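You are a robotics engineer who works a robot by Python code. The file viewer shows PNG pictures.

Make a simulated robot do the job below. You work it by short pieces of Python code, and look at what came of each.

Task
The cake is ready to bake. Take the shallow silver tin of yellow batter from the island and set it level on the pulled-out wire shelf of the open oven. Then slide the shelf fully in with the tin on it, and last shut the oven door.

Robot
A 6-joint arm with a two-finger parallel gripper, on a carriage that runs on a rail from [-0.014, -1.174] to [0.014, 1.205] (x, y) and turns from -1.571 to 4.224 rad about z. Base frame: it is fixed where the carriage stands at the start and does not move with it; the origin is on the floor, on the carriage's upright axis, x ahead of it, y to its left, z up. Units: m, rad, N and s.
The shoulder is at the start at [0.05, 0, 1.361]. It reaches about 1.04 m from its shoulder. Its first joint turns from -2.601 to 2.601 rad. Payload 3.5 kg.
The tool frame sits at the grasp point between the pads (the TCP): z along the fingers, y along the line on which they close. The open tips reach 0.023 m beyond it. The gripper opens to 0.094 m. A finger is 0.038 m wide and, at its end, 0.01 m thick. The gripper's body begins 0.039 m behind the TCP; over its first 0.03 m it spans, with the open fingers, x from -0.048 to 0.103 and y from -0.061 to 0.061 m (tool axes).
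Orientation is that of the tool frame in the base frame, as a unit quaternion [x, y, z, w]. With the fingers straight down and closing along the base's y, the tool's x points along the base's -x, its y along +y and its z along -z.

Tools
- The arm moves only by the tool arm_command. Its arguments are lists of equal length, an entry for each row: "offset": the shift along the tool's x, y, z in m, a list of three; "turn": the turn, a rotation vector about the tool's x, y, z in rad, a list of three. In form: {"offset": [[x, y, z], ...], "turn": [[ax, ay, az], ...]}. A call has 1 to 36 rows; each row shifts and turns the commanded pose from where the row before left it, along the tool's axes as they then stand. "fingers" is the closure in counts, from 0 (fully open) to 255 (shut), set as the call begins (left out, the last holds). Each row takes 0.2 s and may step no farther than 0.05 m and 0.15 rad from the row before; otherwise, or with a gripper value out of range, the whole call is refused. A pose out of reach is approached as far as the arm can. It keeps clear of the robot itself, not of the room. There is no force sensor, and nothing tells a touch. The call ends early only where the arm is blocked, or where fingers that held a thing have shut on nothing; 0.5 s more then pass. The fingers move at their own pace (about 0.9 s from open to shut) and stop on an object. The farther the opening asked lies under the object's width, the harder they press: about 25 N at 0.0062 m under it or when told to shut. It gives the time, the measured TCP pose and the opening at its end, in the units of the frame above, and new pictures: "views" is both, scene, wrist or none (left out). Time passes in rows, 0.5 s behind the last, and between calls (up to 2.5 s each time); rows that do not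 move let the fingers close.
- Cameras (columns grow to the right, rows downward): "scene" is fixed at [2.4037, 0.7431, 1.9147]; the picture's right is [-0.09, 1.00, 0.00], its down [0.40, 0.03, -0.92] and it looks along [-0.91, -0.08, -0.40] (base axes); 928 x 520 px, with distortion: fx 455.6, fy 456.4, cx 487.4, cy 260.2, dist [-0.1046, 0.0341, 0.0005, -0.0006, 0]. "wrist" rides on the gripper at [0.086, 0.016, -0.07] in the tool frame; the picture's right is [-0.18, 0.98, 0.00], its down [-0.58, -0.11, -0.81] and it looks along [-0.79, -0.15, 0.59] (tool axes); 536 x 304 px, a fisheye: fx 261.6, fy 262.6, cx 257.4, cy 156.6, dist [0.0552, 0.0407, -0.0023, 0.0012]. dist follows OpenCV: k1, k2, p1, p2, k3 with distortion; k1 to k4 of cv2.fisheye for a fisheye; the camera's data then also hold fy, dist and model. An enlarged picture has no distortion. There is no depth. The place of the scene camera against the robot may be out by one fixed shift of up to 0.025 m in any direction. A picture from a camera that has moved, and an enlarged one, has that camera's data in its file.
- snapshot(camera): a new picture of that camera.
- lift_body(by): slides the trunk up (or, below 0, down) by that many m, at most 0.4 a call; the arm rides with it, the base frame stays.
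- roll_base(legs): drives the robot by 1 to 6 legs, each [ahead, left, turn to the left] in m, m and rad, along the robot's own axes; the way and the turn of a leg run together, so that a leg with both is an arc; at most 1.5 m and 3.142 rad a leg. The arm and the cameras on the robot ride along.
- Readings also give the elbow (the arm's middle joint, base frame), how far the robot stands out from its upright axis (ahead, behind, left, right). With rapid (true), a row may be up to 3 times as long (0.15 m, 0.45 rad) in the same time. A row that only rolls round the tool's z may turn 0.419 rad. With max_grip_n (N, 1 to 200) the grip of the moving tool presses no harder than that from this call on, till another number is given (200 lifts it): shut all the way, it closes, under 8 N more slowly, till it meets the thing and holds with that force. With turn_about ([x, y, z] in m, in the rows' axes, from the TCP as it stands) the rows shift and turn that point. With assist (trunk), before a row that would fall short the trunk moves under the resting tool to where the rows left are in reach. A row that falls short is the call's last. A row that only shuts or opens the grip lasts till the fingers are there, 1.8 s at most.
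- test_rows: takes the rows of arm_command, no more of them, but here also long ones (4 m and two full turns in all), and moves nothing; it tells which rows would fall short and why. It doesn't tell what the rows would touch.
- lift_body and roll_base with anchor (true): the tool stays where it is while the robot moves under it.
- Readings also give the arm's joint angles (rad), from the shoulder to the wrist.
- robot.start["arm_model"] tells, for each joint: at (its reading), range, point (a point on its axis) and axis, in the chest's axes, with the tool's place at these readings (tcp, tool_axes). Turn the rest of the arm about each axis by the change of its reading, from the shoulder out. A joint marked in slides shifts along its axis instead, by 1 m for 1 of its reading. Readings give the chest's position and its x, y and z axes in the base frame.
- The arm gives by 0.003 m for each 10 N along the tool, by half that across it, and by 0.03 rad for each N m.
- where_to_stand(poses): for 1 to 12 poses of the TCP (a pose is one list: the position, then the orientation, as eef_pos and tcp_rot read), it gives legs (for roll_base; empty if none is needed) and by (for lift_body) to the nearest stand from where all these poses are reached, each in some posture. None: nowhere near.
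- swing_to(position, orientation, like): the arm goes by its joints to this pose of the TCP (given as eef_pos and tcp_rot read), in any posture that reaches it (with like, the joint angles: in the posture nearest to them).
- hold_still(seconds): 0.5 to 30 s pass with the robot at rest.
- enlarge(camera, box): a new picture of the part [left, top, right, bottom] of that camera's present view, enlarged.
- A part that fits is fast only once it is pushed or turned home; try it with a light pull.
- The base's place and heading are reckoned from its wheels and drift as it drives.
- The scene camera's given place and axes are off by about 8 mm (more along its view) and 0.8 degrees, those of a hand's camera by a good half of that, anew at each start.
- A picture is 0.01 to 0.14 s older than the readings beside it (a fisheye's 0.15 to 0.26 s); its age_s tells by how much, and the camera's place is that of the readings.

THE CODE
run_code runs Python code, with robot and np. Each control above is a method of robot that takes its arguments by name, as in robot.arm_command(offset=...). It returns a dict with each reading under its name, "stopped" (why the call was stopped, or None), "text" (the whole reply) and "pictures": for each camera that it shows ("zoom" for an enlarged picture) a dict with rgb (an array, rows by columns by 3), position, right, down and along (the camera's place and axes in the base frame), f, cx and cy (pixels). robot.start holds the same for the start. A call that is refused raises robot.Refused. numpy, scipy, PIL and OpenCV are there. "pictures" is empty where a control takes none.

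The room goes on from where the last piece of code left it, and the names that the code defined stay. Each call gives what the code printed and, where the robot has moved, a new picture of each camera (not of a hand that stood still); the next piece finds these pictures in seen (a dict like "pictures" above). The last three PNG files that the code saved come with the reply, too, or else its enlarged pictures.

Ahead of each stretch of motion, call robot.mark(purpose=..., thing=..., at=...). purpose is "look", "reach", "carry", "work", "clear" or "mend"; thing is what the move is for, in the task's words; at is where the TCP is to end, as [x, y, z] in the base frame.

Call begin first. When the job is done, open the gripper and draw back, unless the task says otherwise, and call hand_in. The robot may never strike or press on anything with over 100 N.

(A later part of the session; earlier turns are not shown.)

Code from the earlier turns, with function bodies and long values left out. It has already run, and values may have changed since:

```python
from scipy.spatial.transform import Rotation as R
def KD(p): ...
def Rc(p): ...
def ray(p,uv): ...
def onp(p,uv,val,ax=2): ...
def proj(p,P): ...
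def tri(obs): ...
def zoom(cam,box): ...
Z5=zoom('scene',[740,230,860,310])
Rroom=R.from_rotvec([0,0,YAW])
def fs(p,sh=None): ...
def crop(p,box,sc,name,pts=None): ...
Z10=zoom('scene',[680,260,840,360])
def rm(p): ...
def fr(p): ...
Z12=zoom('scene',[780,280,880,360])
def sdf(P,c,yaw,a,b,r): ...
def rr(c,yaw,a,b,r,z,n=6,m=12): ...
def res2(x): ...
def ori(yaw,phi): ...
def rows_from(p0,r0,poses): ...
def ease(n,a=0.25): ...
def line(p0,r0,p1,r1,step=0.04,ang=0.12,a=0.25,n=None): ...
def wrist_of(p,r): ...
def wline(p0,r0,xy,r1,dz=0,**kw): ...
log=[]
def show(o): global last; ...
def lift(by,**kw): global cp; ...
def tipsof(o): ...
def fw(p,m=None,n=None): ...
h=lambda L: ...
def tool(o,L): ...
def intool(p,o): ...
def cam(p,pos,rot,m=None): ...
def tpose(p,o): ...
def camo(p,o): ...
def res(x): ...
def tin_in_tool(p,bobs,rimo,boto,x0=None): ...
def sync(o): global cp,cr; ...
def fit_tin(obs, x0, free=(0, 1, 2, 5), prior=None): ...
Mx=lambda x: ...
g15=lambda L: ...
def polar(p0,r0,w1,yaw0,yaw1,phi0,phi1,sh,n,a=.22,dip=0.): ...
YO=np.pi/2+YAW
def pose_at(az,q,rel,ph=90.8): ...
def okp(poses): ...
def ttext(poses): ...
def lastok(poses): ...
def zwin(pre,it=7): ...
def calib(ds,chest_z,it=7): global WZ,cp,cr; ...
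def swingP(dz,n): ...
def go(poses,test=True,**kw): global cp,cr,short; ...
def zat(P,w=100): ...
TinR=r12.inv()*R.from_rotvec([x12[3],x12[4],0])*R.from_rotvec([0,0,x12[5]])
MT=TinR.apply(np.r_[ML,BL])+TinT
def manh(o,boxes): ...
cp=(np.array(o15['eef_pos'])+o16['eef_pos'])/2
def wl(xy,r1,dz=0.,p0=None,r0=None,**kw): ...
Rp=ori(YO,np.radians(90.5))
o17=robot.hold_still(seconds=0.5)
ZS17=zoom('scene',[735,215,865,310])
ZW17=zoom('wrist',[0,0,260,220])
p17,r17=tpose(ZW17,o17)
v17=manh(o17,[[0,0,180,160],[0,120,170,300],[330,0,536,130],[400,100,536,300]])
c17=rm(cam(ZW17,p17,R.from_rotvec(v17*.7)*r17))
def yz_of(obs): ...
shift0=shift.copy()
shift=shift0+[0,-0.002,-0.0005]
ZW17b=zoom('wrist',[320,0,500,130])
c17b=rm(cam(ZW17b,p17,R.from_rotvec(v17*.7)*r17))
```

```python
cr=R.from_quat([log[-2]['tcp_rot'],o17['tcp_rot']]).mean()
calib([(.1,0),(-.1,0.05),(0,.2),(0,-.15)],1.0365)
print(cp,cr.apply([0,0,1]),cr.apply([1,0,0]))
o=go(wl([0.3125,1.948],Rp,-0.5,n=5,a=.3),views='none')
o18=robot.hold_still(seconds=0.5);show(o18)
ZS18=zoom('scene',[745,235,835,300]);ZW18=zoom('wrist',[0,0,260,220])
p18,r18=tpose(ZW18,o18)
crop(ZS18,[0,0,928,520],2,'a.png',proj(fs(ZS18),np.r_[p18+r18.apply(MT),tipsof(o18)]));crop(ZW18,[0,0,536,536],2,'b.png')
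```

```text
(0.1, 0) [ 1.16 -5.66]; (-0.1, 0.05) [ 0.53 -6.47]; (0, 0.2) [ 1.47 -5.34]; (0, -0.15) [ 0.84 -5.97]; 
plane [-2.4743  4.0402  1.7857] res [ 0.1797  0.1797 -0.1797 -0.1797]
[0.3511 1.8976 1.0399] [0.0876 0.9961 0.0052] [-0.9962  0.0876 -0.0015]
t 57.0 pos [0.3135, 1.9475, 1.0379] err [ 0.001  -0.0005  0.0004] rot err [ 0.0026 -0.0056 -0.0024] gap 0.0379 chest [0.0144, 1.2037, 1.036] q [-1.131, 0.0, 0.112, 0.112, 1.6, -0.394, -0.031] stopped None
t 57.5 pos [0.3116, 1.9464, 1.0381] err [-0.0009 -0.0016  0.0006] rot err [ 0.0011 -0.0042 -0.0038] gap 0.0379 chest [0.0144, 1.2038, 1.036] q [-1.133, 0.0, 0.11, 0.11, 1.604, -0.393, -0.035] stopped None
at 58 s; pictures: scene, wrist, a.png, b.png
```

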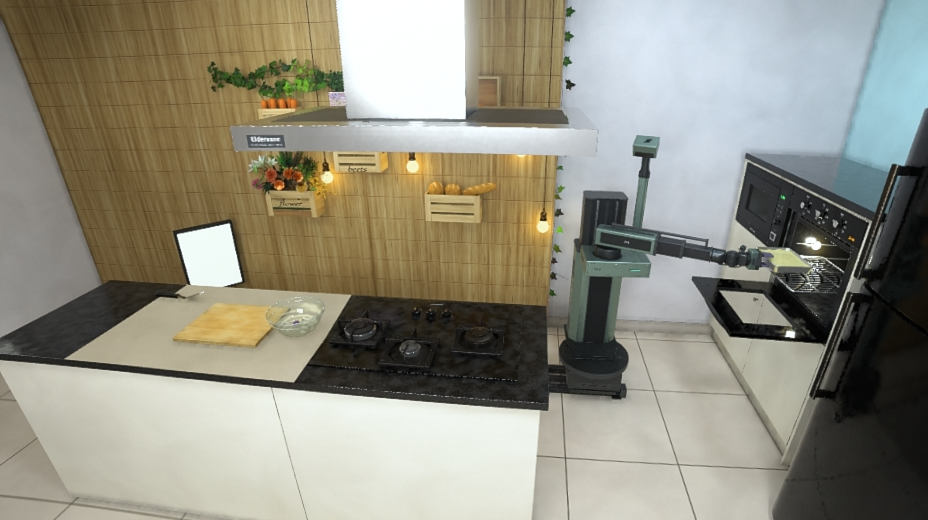

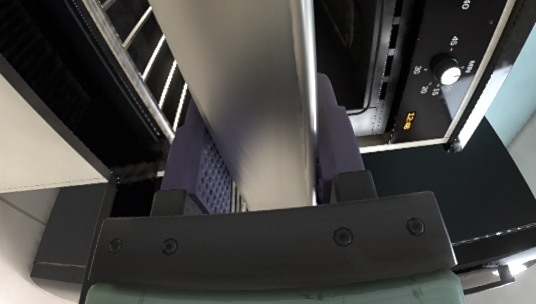

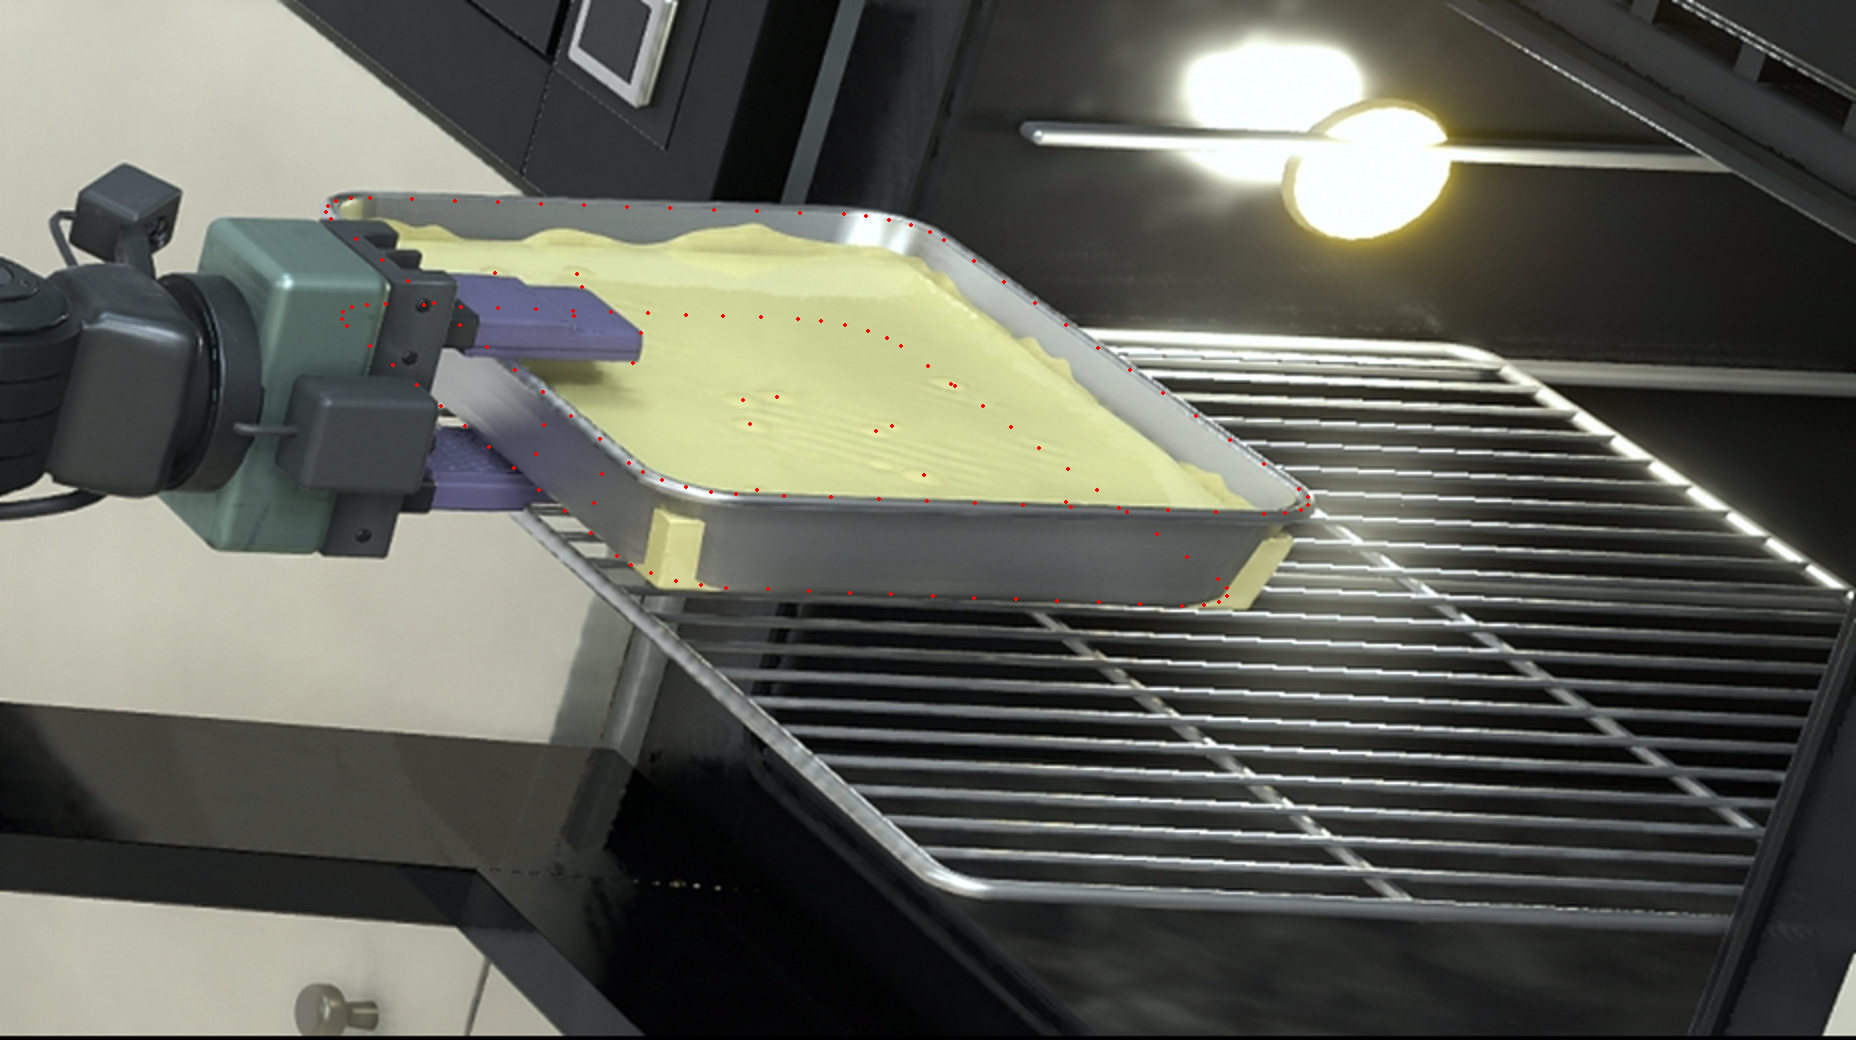

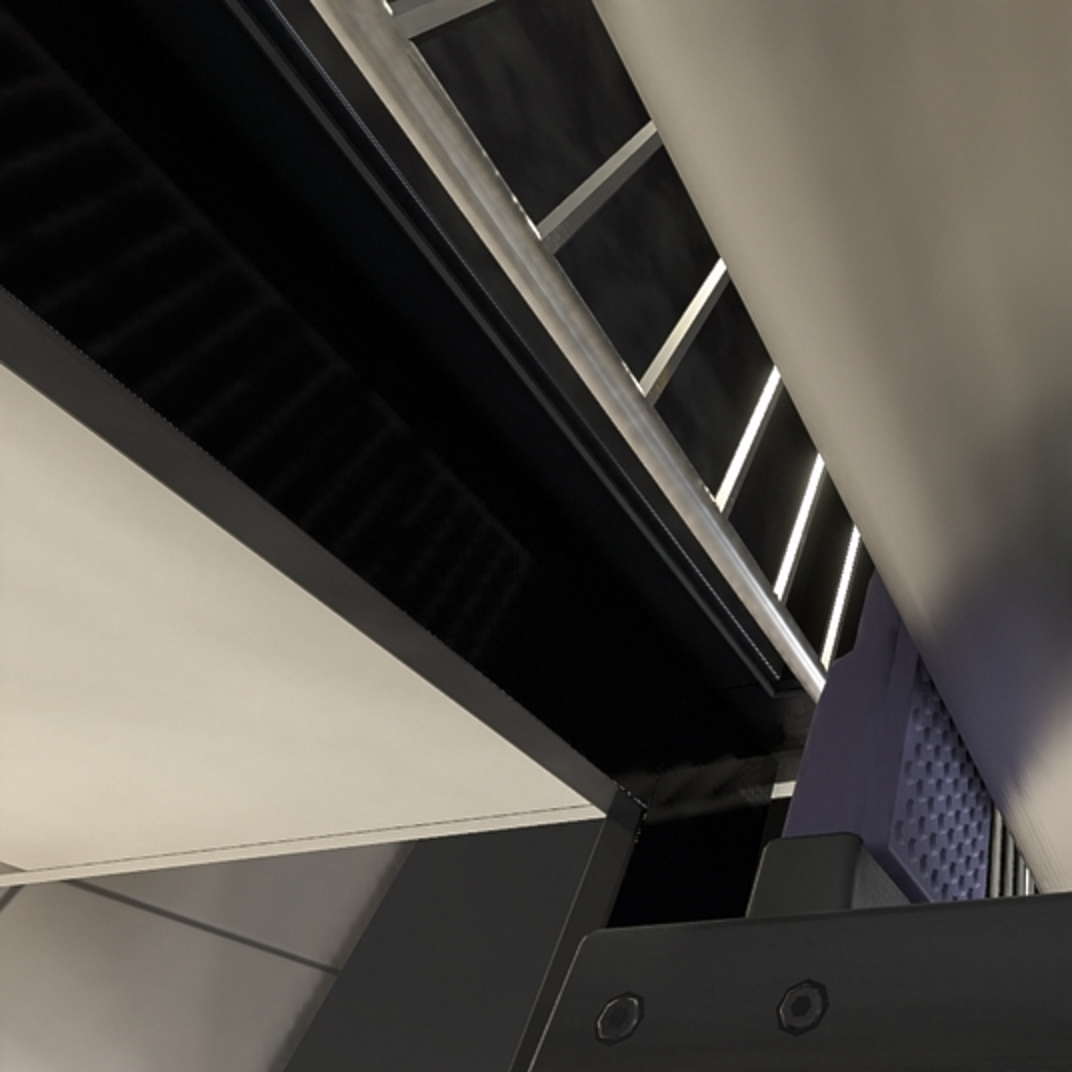

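```python
v18=manh(o18,[[0,0,180,160],[0,120,170,300],[330,0,536,130],[400,100,536,300]])
c18=rm(cam(ZW18,p18,R.from_rotvec(v18*.7)*r18))
print('front edge',yz_of([(c17,h((557,0))),(c17,h((873,569))),(c18,h((311,0))),(c18,h((818,704)))]))
J=h([(392,35),(533,254),(637,404),(712,515),(770,603),(815,672)])
for z in(.976,.98,.984):
    Q=np.array([onp(c18,u,z) for u in J]);print(z,np.diff(Q[:,0]).mean(),Q[:,1],onp(c18,h((345,0)),z),onp(c18,h((311,0)),z))
    Q=np.array([onp(fr(ZS18),u,z) for u in h([(1000,660),(1000,686),(1000,713),(1000,741),(1000,769),(1000,798),(1000,828),(1000,858)])]);print('   scene pitch',np.diff(Q[:,0]).mean(),onp(fr(ZS18),h((750,712)),z))
print(Rroom.inv().apply(p18),(R.from_rotvec(v18*.7)*r18*TinR).apply([0,0,1]))
```

```text
manhattan 76 [45 14 17] [-0.0013 -0.0022 -0.0004] 0.0023506612436273687
front edge (array([1.9784, 0.9804]), array([-0.0002,  0.0002, -0.0001,  0.0001]))
0.976 0.020683203700336182 [1.9926 1.9913 1.9918 1.9917 1.9912 1.9906] [0.2046 1.9891 0.976 ] [0.204  1.9844 0.976 ]
   scene pitch 0.020157237668954404 [0.3868 1.9906 0.976 ]
0.98 0.019564896182293373 [1.9866 1.9854 1.9858 1.9858 1.9853 1.9847] [0.2046 1.9833 0.98  ] [0.2039 1.9789 0.98  ]
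   scene pitch 0.020071012630305418 [0.3955 1.9855 0.98  ]
0.984 0.018446588664250557 [1.9806 1.9795 1.9799 1.9799 1.9794 1.9789] [0.2045 1.9775 0.984 ] [0.2039 1.9733 0.984 ]
   scene pitch 0.0199847875916564 [0.4042 1.9803 0.984 ]
[0.2886 1.9496 1.0386] [-0.0142 -0.009   0.9999]
at 58 s; pictures: 554_zoom.png, 555_zoom.png, 556_zoom.png
```

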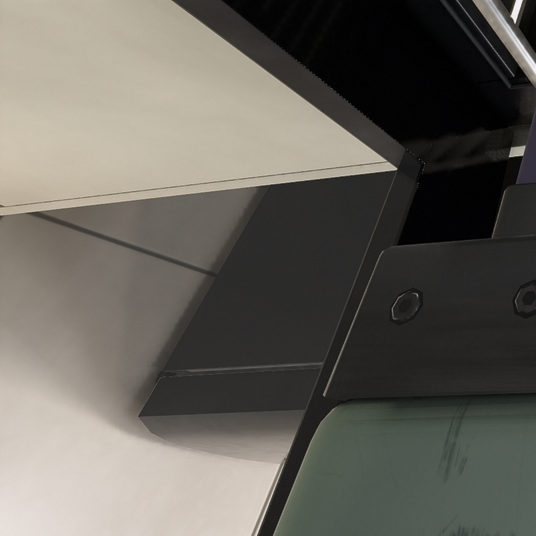

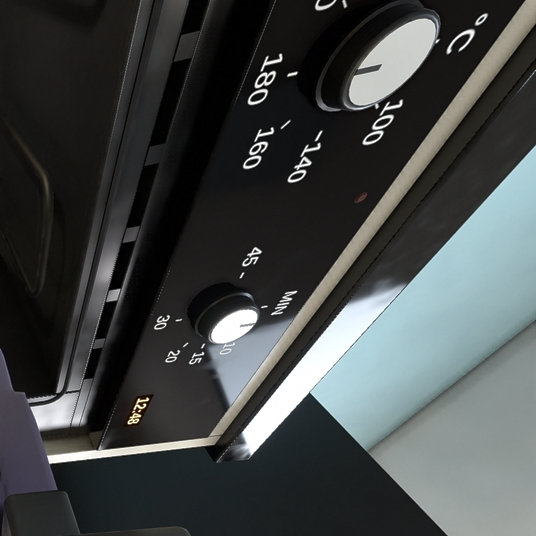

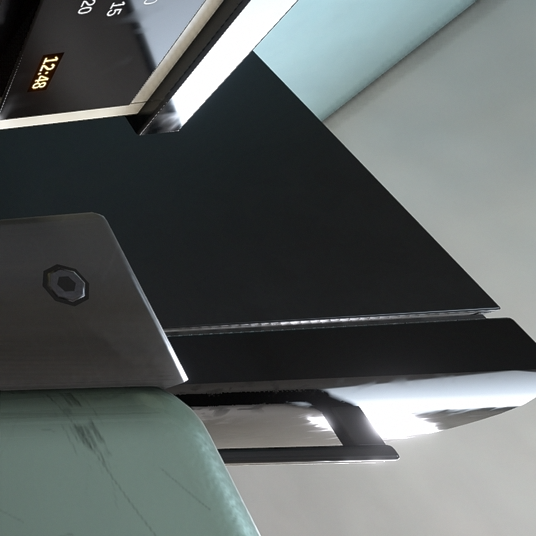

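```python
def lift(by,**kw):
    global cp,WZ
    o=robot.lift_body(by=float(by),**kw);cp=cp+[0,0,by];WZ+=by;show(o);return o
lift(-0.0355)
o19=robot.hold_still(seconds=0.5);show(o19)
ZS19=zoom('scene',[745,240,835,305]);ZW19=zoom('wrist',[0,0,260,220])
p19,r19=tpose(ZW19,o19)
bar=Rroom.apply([[x,1.982,0.981] for x in np.arange(.08,.51,.02)])
crop(ZS19,[0,0,928,520],2,'a.png',proj(fs(ZS19),np.r_[p19+r19.apply(MT),bar]));crop(ZW19,[0,0,536,536],2,'b.png',proj(cam(ZW19,p19,r19),bar[5:]))
```

```text
t 58.5 pos [0.3128, 1.9477, 1.0021] err [ 0.0003 -0.0003  0.0001] rot err [ 0.004   0.     -0.0023] gap 0.0379 chest [0.0151, 1.2034, 1.0017] q [-1.133, 0.0, 0.11, 0.11, 1.602, -0.393, -0.03] stopped None
t 59.1 pos [0.3128, 1.9478, 1.0022] err [ 0.0003 -0.0002  0.0002] rot err [ 0.004   0.     -0.0023] gap 0.0379 chest [0.0151, 1.2034, 1.0017] q [-1.133, 0.0, 0.11, 0.11, 1.602, -0.393, -0.03] stopped None
at 59 s; pictures: scene, wrist, a.png, b.png
```

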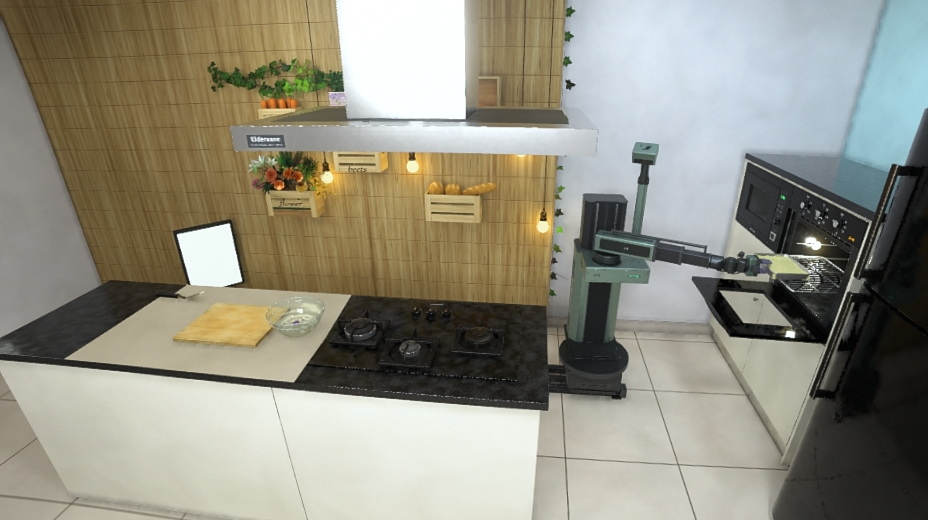

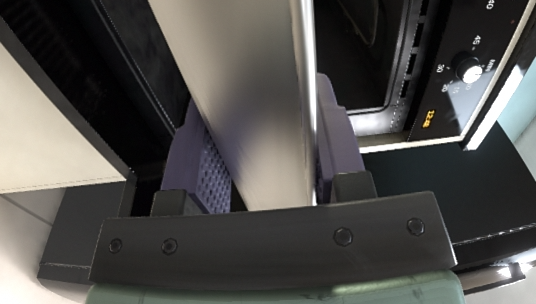

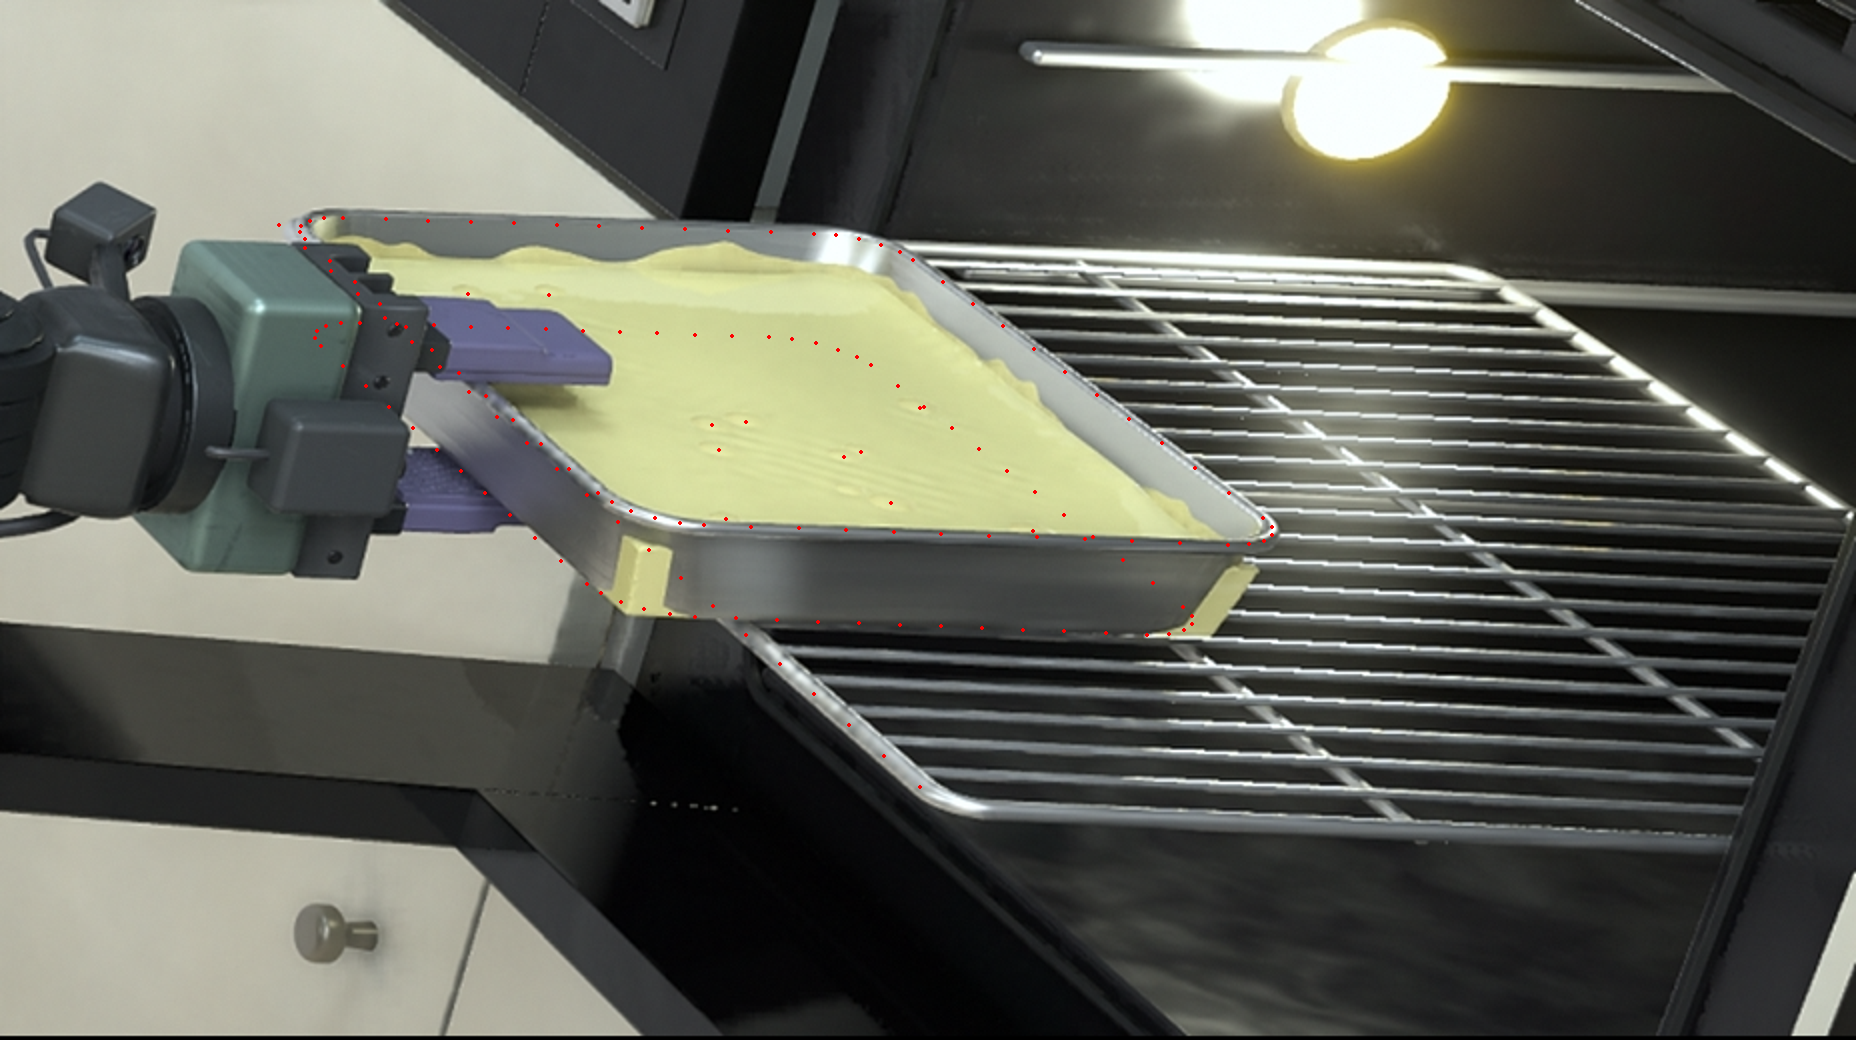

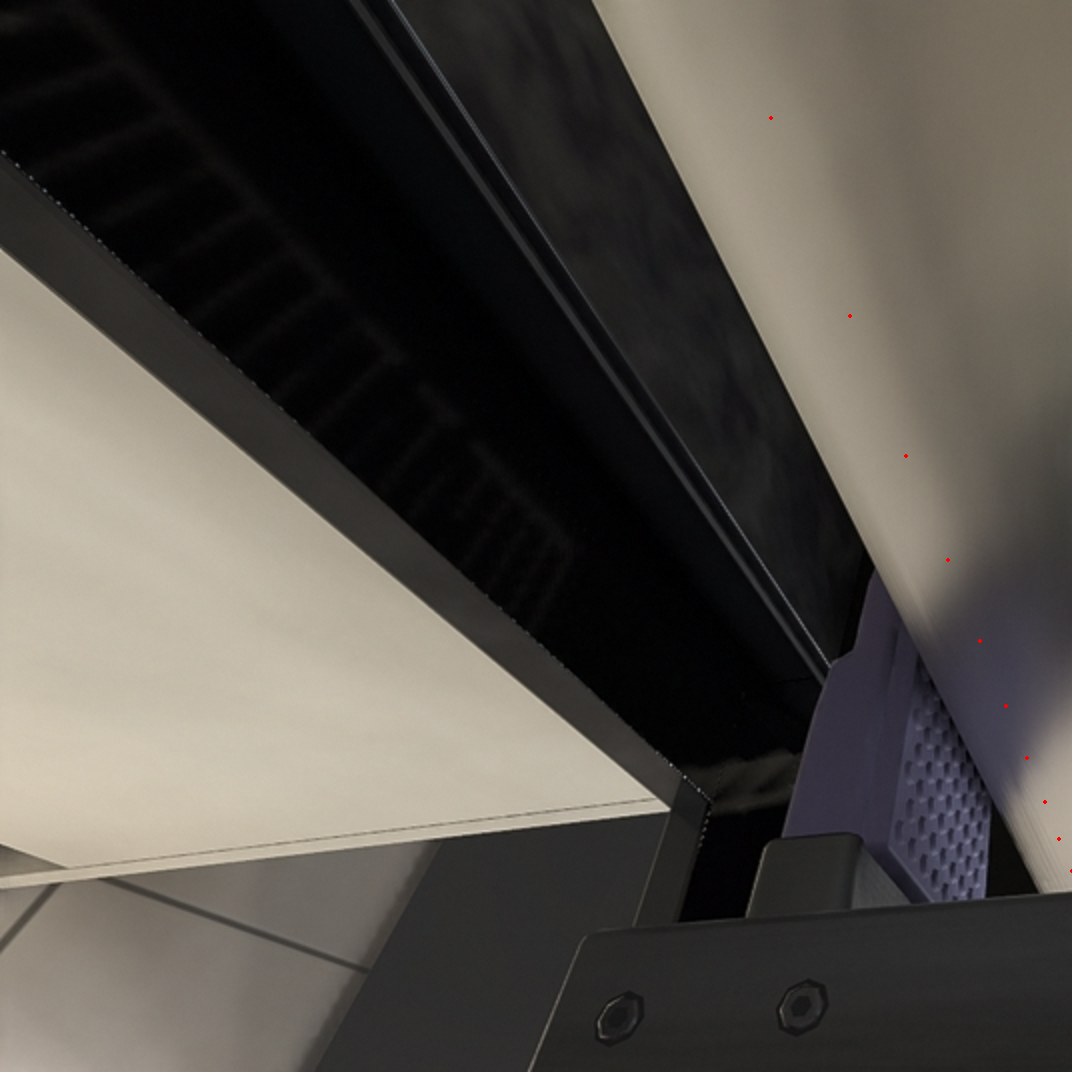

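```python
uy=Rroom.apply([0,1,0])[:2]
tg=cp[:2]-uy*0.056
robot.mark(purpose='clear',thing='silver tin of batter',at=[float(tg[0]),float(tg[1]),1.002])
o=go([(cp,cr)]*4+wl(tg,Rp,-0.5,n=4,a=.3),fingers=98,views='none')
o20=robot.hold_still(seconds=0.5);show(o20)
ZS20=zoom('scene',[745,240,835,305]);ZW20=zoom('wrist',[100,0,400,220])
p20,r20=tpose(ZW20,o20)
crop(ZS20,[0,0,928,520],2,'a.png',proj(fs(ZS20),np.r_[p19+r19.apply(MT),bar]));crop(ZW20,[0,0,536,536],2,'b.png',proj(cam(ZW20,p20,r20),np.r_[p19+r19.apply(MT[32:64]),bar[5:]]))
```

```text
t 61.7 pos [0.3127, 1.891, 1.0062] err [ 0.0009 -0.001   0.0042] rot err [ 0.004   0.     -0.0023] gap 0.0577 chest [0.0132, 1.2038, 1.0047] q [-1.093, 0.0, 0.086, 0.086, 1.6, -0.433, -0.028] stopped None
t 62.2 pos [0.3127, 1.8911, 1.0062] err [ 0.0009 -0.0009  0.0042] rot err [ 0.004   0.     -0.0023] gap 0.0577 chest [0.0132, 1.2038, 1.0047] q [-1.093, 0.0, 0.086, 0.086, 1.6, -0.433, -0.028] stopped None
at 62 s; pictures: scene, wrist, a.png, b.png
```

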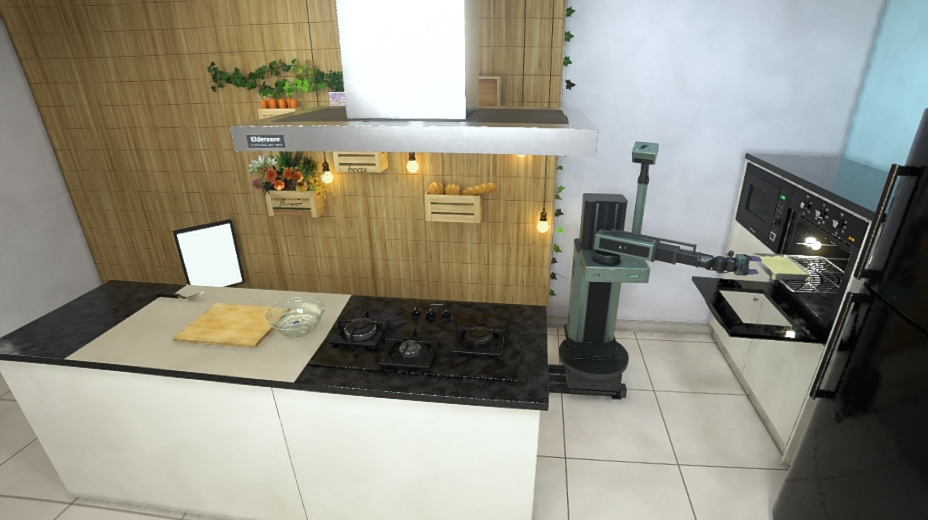

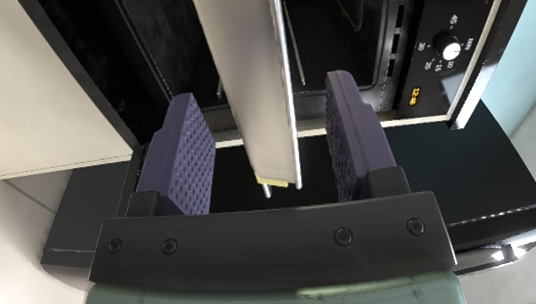

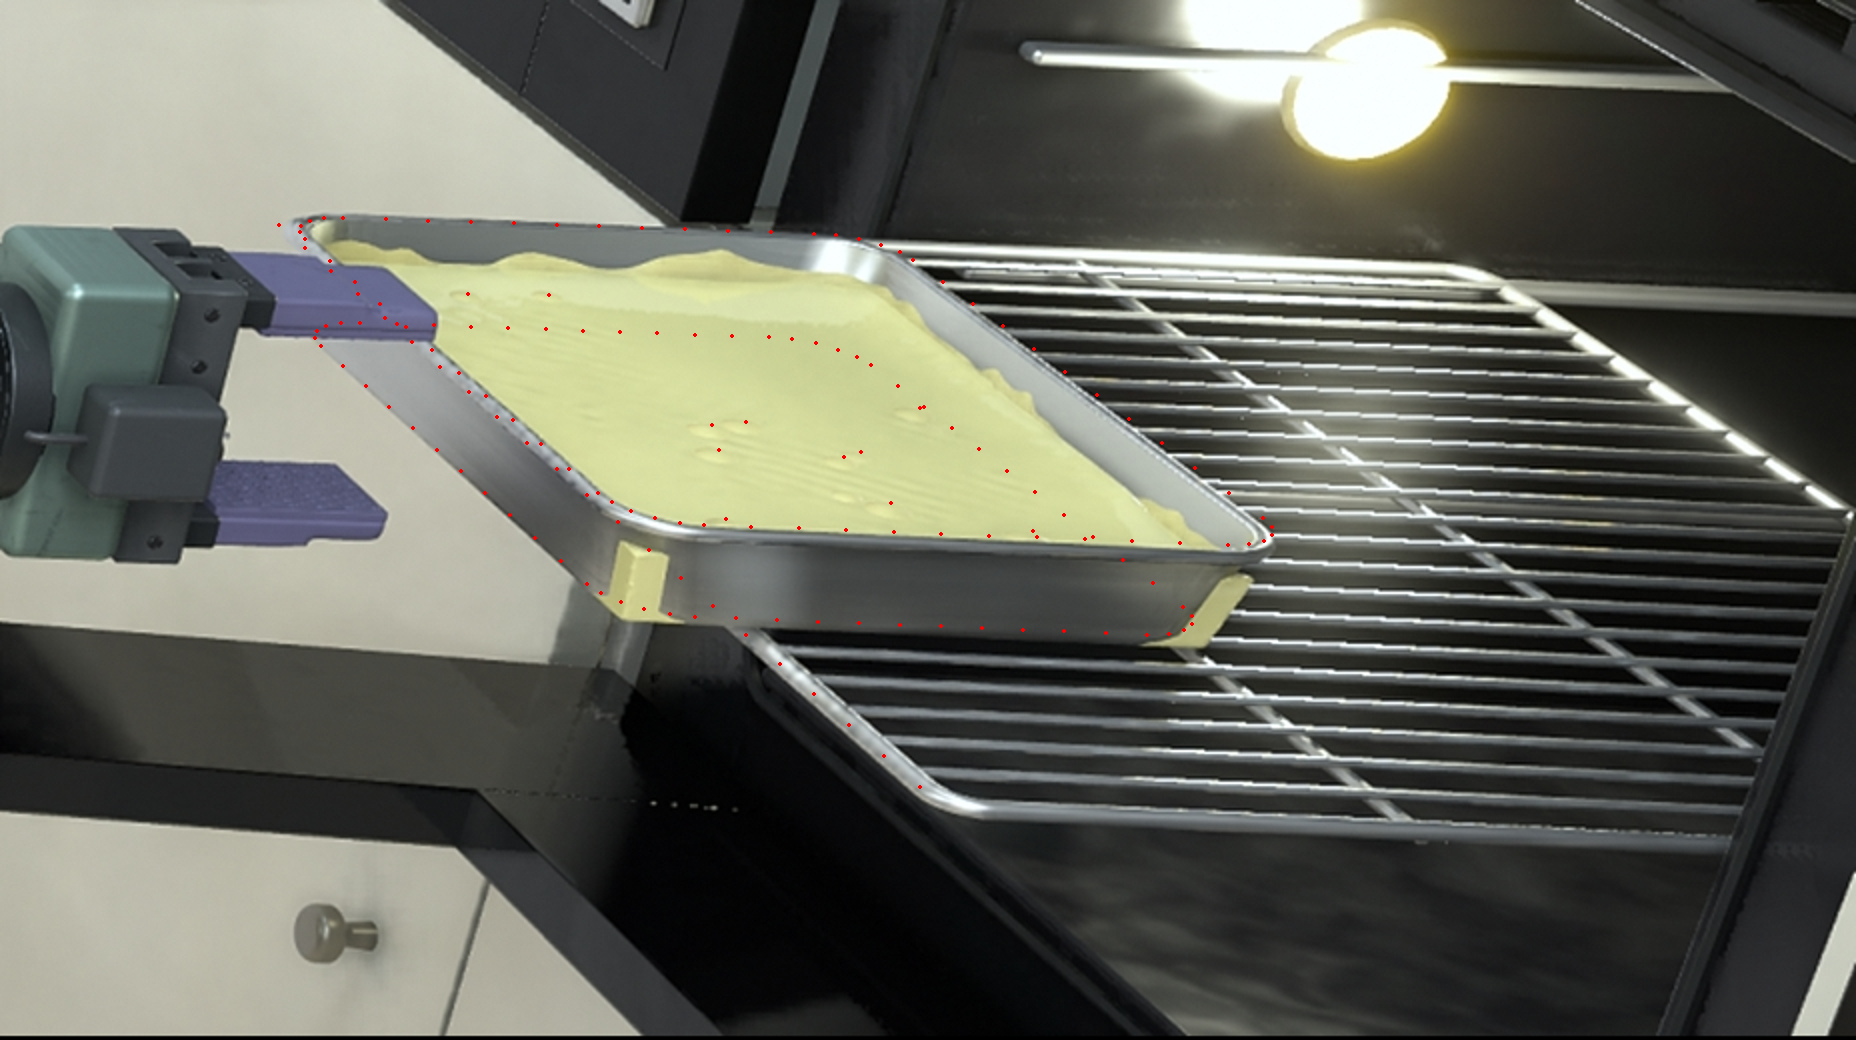

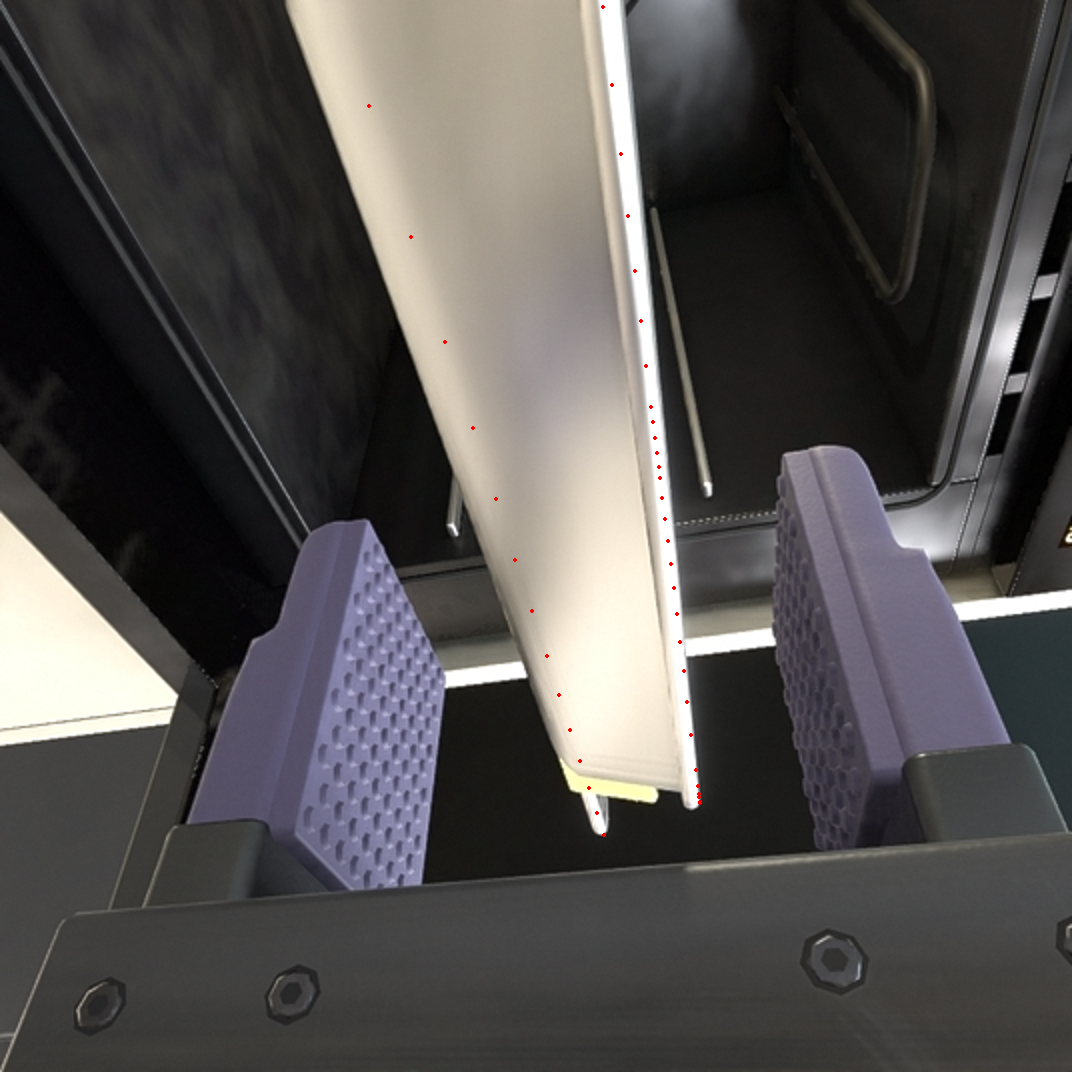

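```python
calib([(.1,0),(-.1,0.05),(0,.1),(0,-.15)],1.0045,it=6)
print(cp,cr.apply([0,0,1]),cr.apply([1,0,0]))
Rq=ori(YO,np.radians(89))
robot.mark(purpose='carry',thing='silver tin of batter',at=[0.313,2.005,1.001])
P=wl(cp[:2]+uy*0.008,Rq,-0.3,n=5,a=0)
P+=wl(cp[:2]+uy*0.042,Rq,-0.3,*P[-1],n=4,a=.25)
o21=go(P,fingers=255,views='none')
ZS21=zoom('scene',[745,240,835,305])
crop(ZS21,[0,0,928,520],2,'a.png',proj(fs(ZS21),np.r_[p19+r19.apply(MT),bar]))
```

```text
(0.1, 0) [ 3.69 -3.19]; (-0.1, 0.05) [ 3.31 -3.31]; (0, 0.1) [ 3.31 -3.44]; (0, -0.15) [ 4.56 -2.31]; 
plane [ 0.3281 -0.     -5.    ] res [ 0.0781  0.0781 -0.1094 -0.0469]
[0.3118 1.892  1.0065] [0.0118 0.9998 0.0137] [-0.9999  0.0118  0.0001]
t 64.3 pos [0.3129, 1.9315, 1.0008] err [ 0.0006 -0.0025 -0.0004] rot err [ 0.0005 -0.003  -0.0023] gap 0.0 chest [0.0132, 1.2036, 1.0047] q [-1.122, 0.0, 0.103, 0.103, 1.524, -0.403, 0.042] stopped None
at 65 s; pictures: scene, wrist, a.png
```

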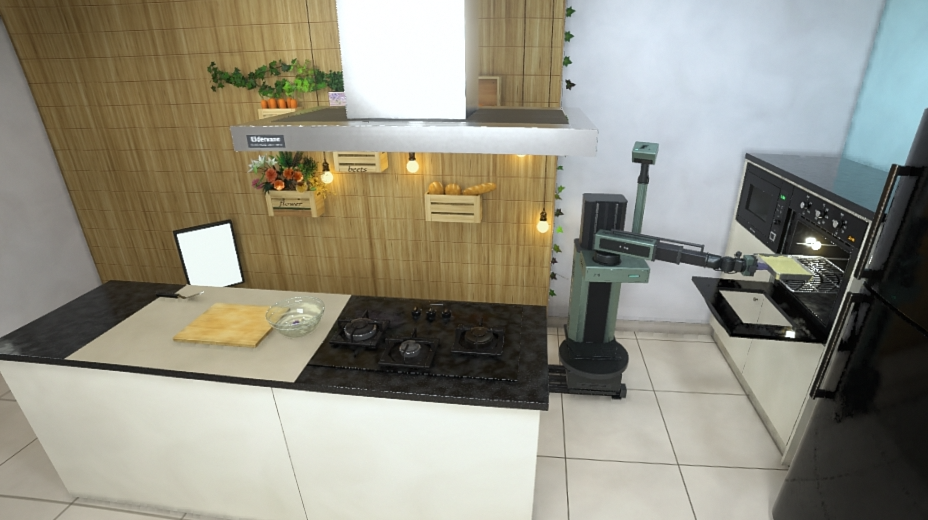

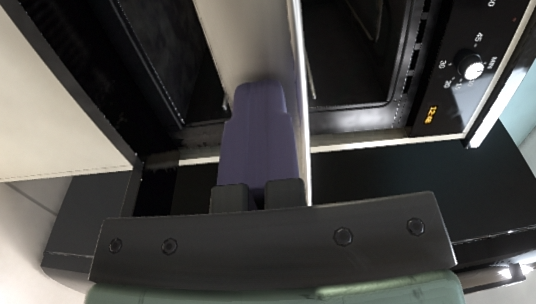

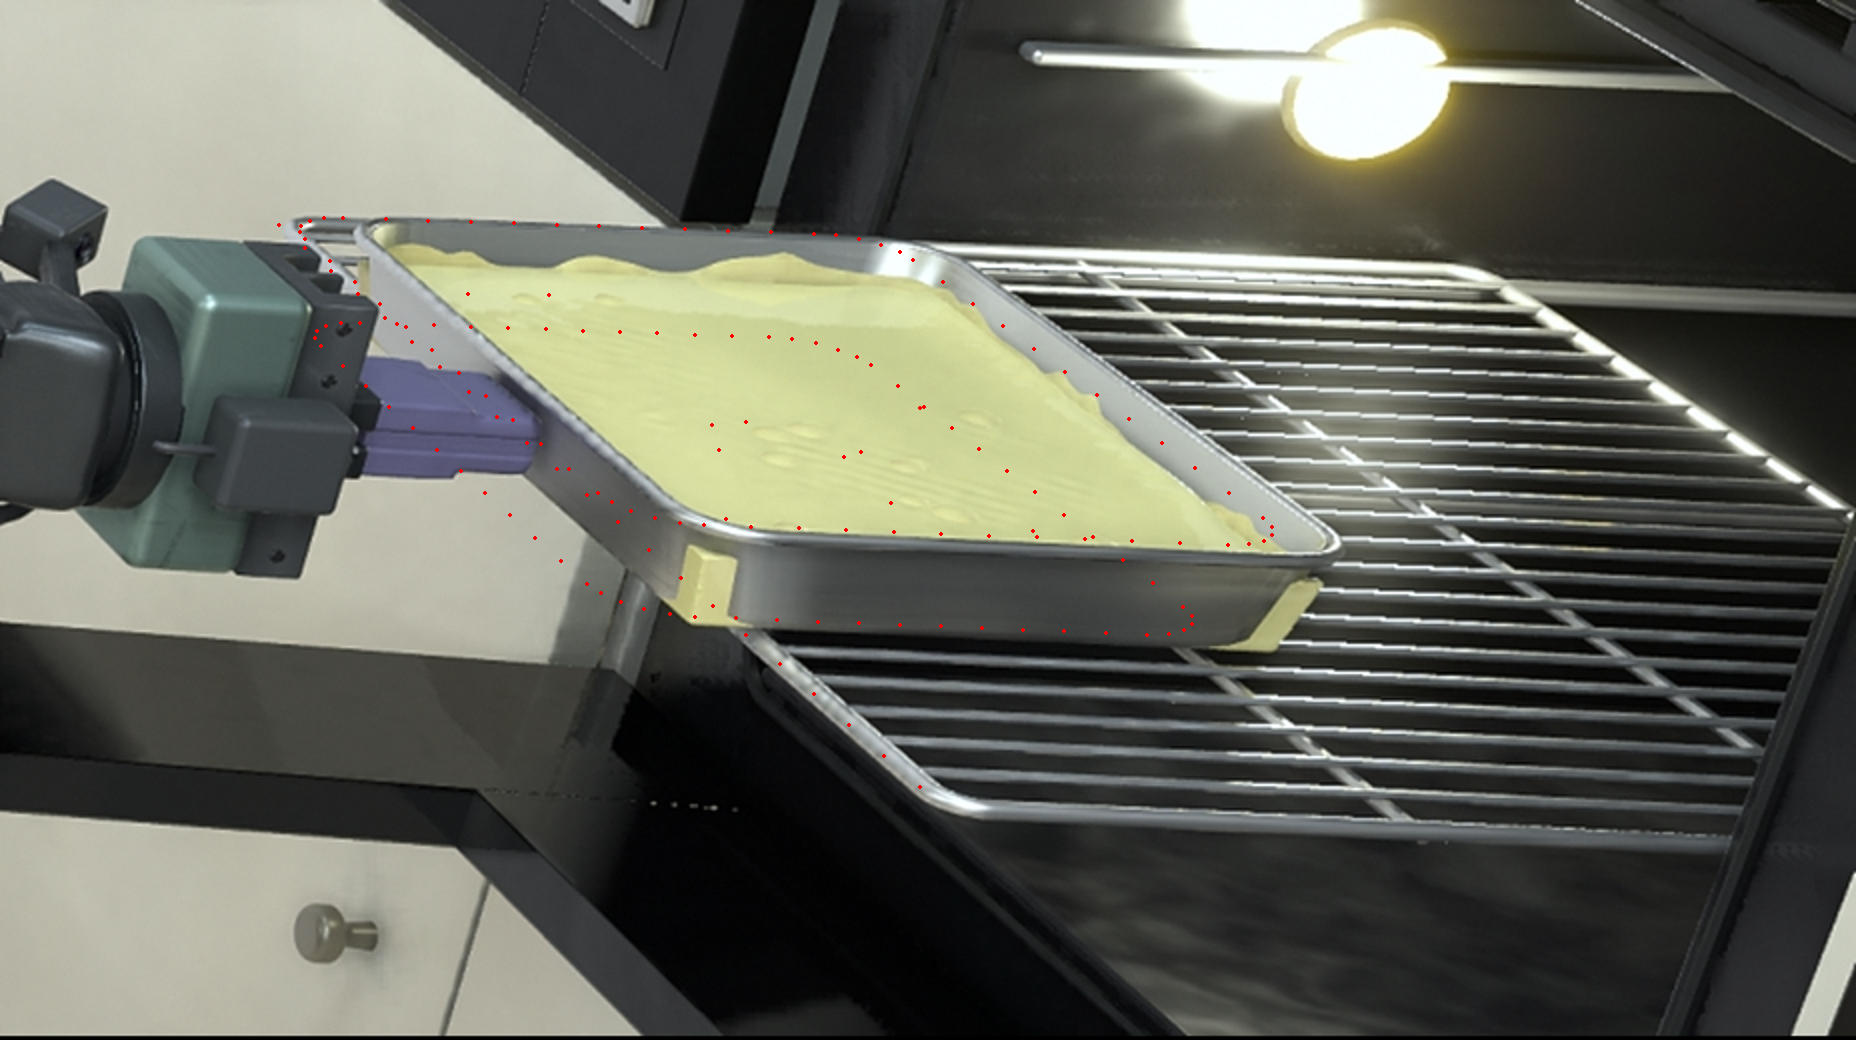

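```python
o=go(wl(cp[:2]+uy*0.074,Rq,-0.3,n=7,a=.3),views='none')
if not short:
    robot.mark(purpose='reach',thing='wire shelf',at=[0.262,1.935,0.98])
    Rs=ori(YO,np.radians(82.8))
    P=wl([0.306,1.992],Rq,-.3,n=1,a=0)+wl([0.293,1.965],Rq,-.3,n=1,a=0)+wl([0.278,1.942],Rq,-.3,n=1,a=0)+wl([0.267,1.934],ori(YO,np.radians(86)),-.3,n=1,a=0)+wl([0.262,1.935],Rs,-.3,n=1,a=0)
    o=go(P,views='none')
o22=robot.hold_still(seconds=0.5);show(o22)
ZS22=zoom('scene',[745,240,835,305]);ZW22=zoom('wrist',[100,0,400,220])
p22,r22=tpose(ZW22,o22)
crop(ZS22,[0,0,928,520],2,'a.png',proj(fs(ZS22),np.r_[bar,tipsof(o22)]));crop(ZW22,[0,0,536,536],2,'b.png',proj(cam(ZW22,p22,r22),bar[4:]))
```

```text
t 66.5 pos [0.3134, 2.0061, 1.0012] err [ 0.0002 -0.0019  0.    ] rot err [ 0.0033 -0.003  -0.0023] gap 0.0 chest [0.0133, 1.2038, 1.0047] q [-1.166, 0.0, 0.138, 0.138, 1.525, -0.36, 0.04] stopped None
t 68.8 pos [0.2642, 1.9362, 0.9828] err [0.0022 0.0012 0.0002] rot err [-0.0003 -0.002   0.002 ] gap 0.0 chest [0.0132, 1.2038, 1.0047] q [-1.199, 0.0, 0.098, 0.098, 1.199, -0.353, 0.351] stopped None
t 69.3 pos [0.2641, 1.9342, 0.9812] err [ 0.0021 -0.0008 -0.0014] rot err [-0.0031  0.0008  0.0018] gap 0.0 chest [0.0132, 1.2038, 1.0047] q [-1.199, 0.0, 0.098, 0.098, 1.189, -0.354, 0.36] stopped None
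at 69 s; pictures: scene, wrist, a.png, b.png
```

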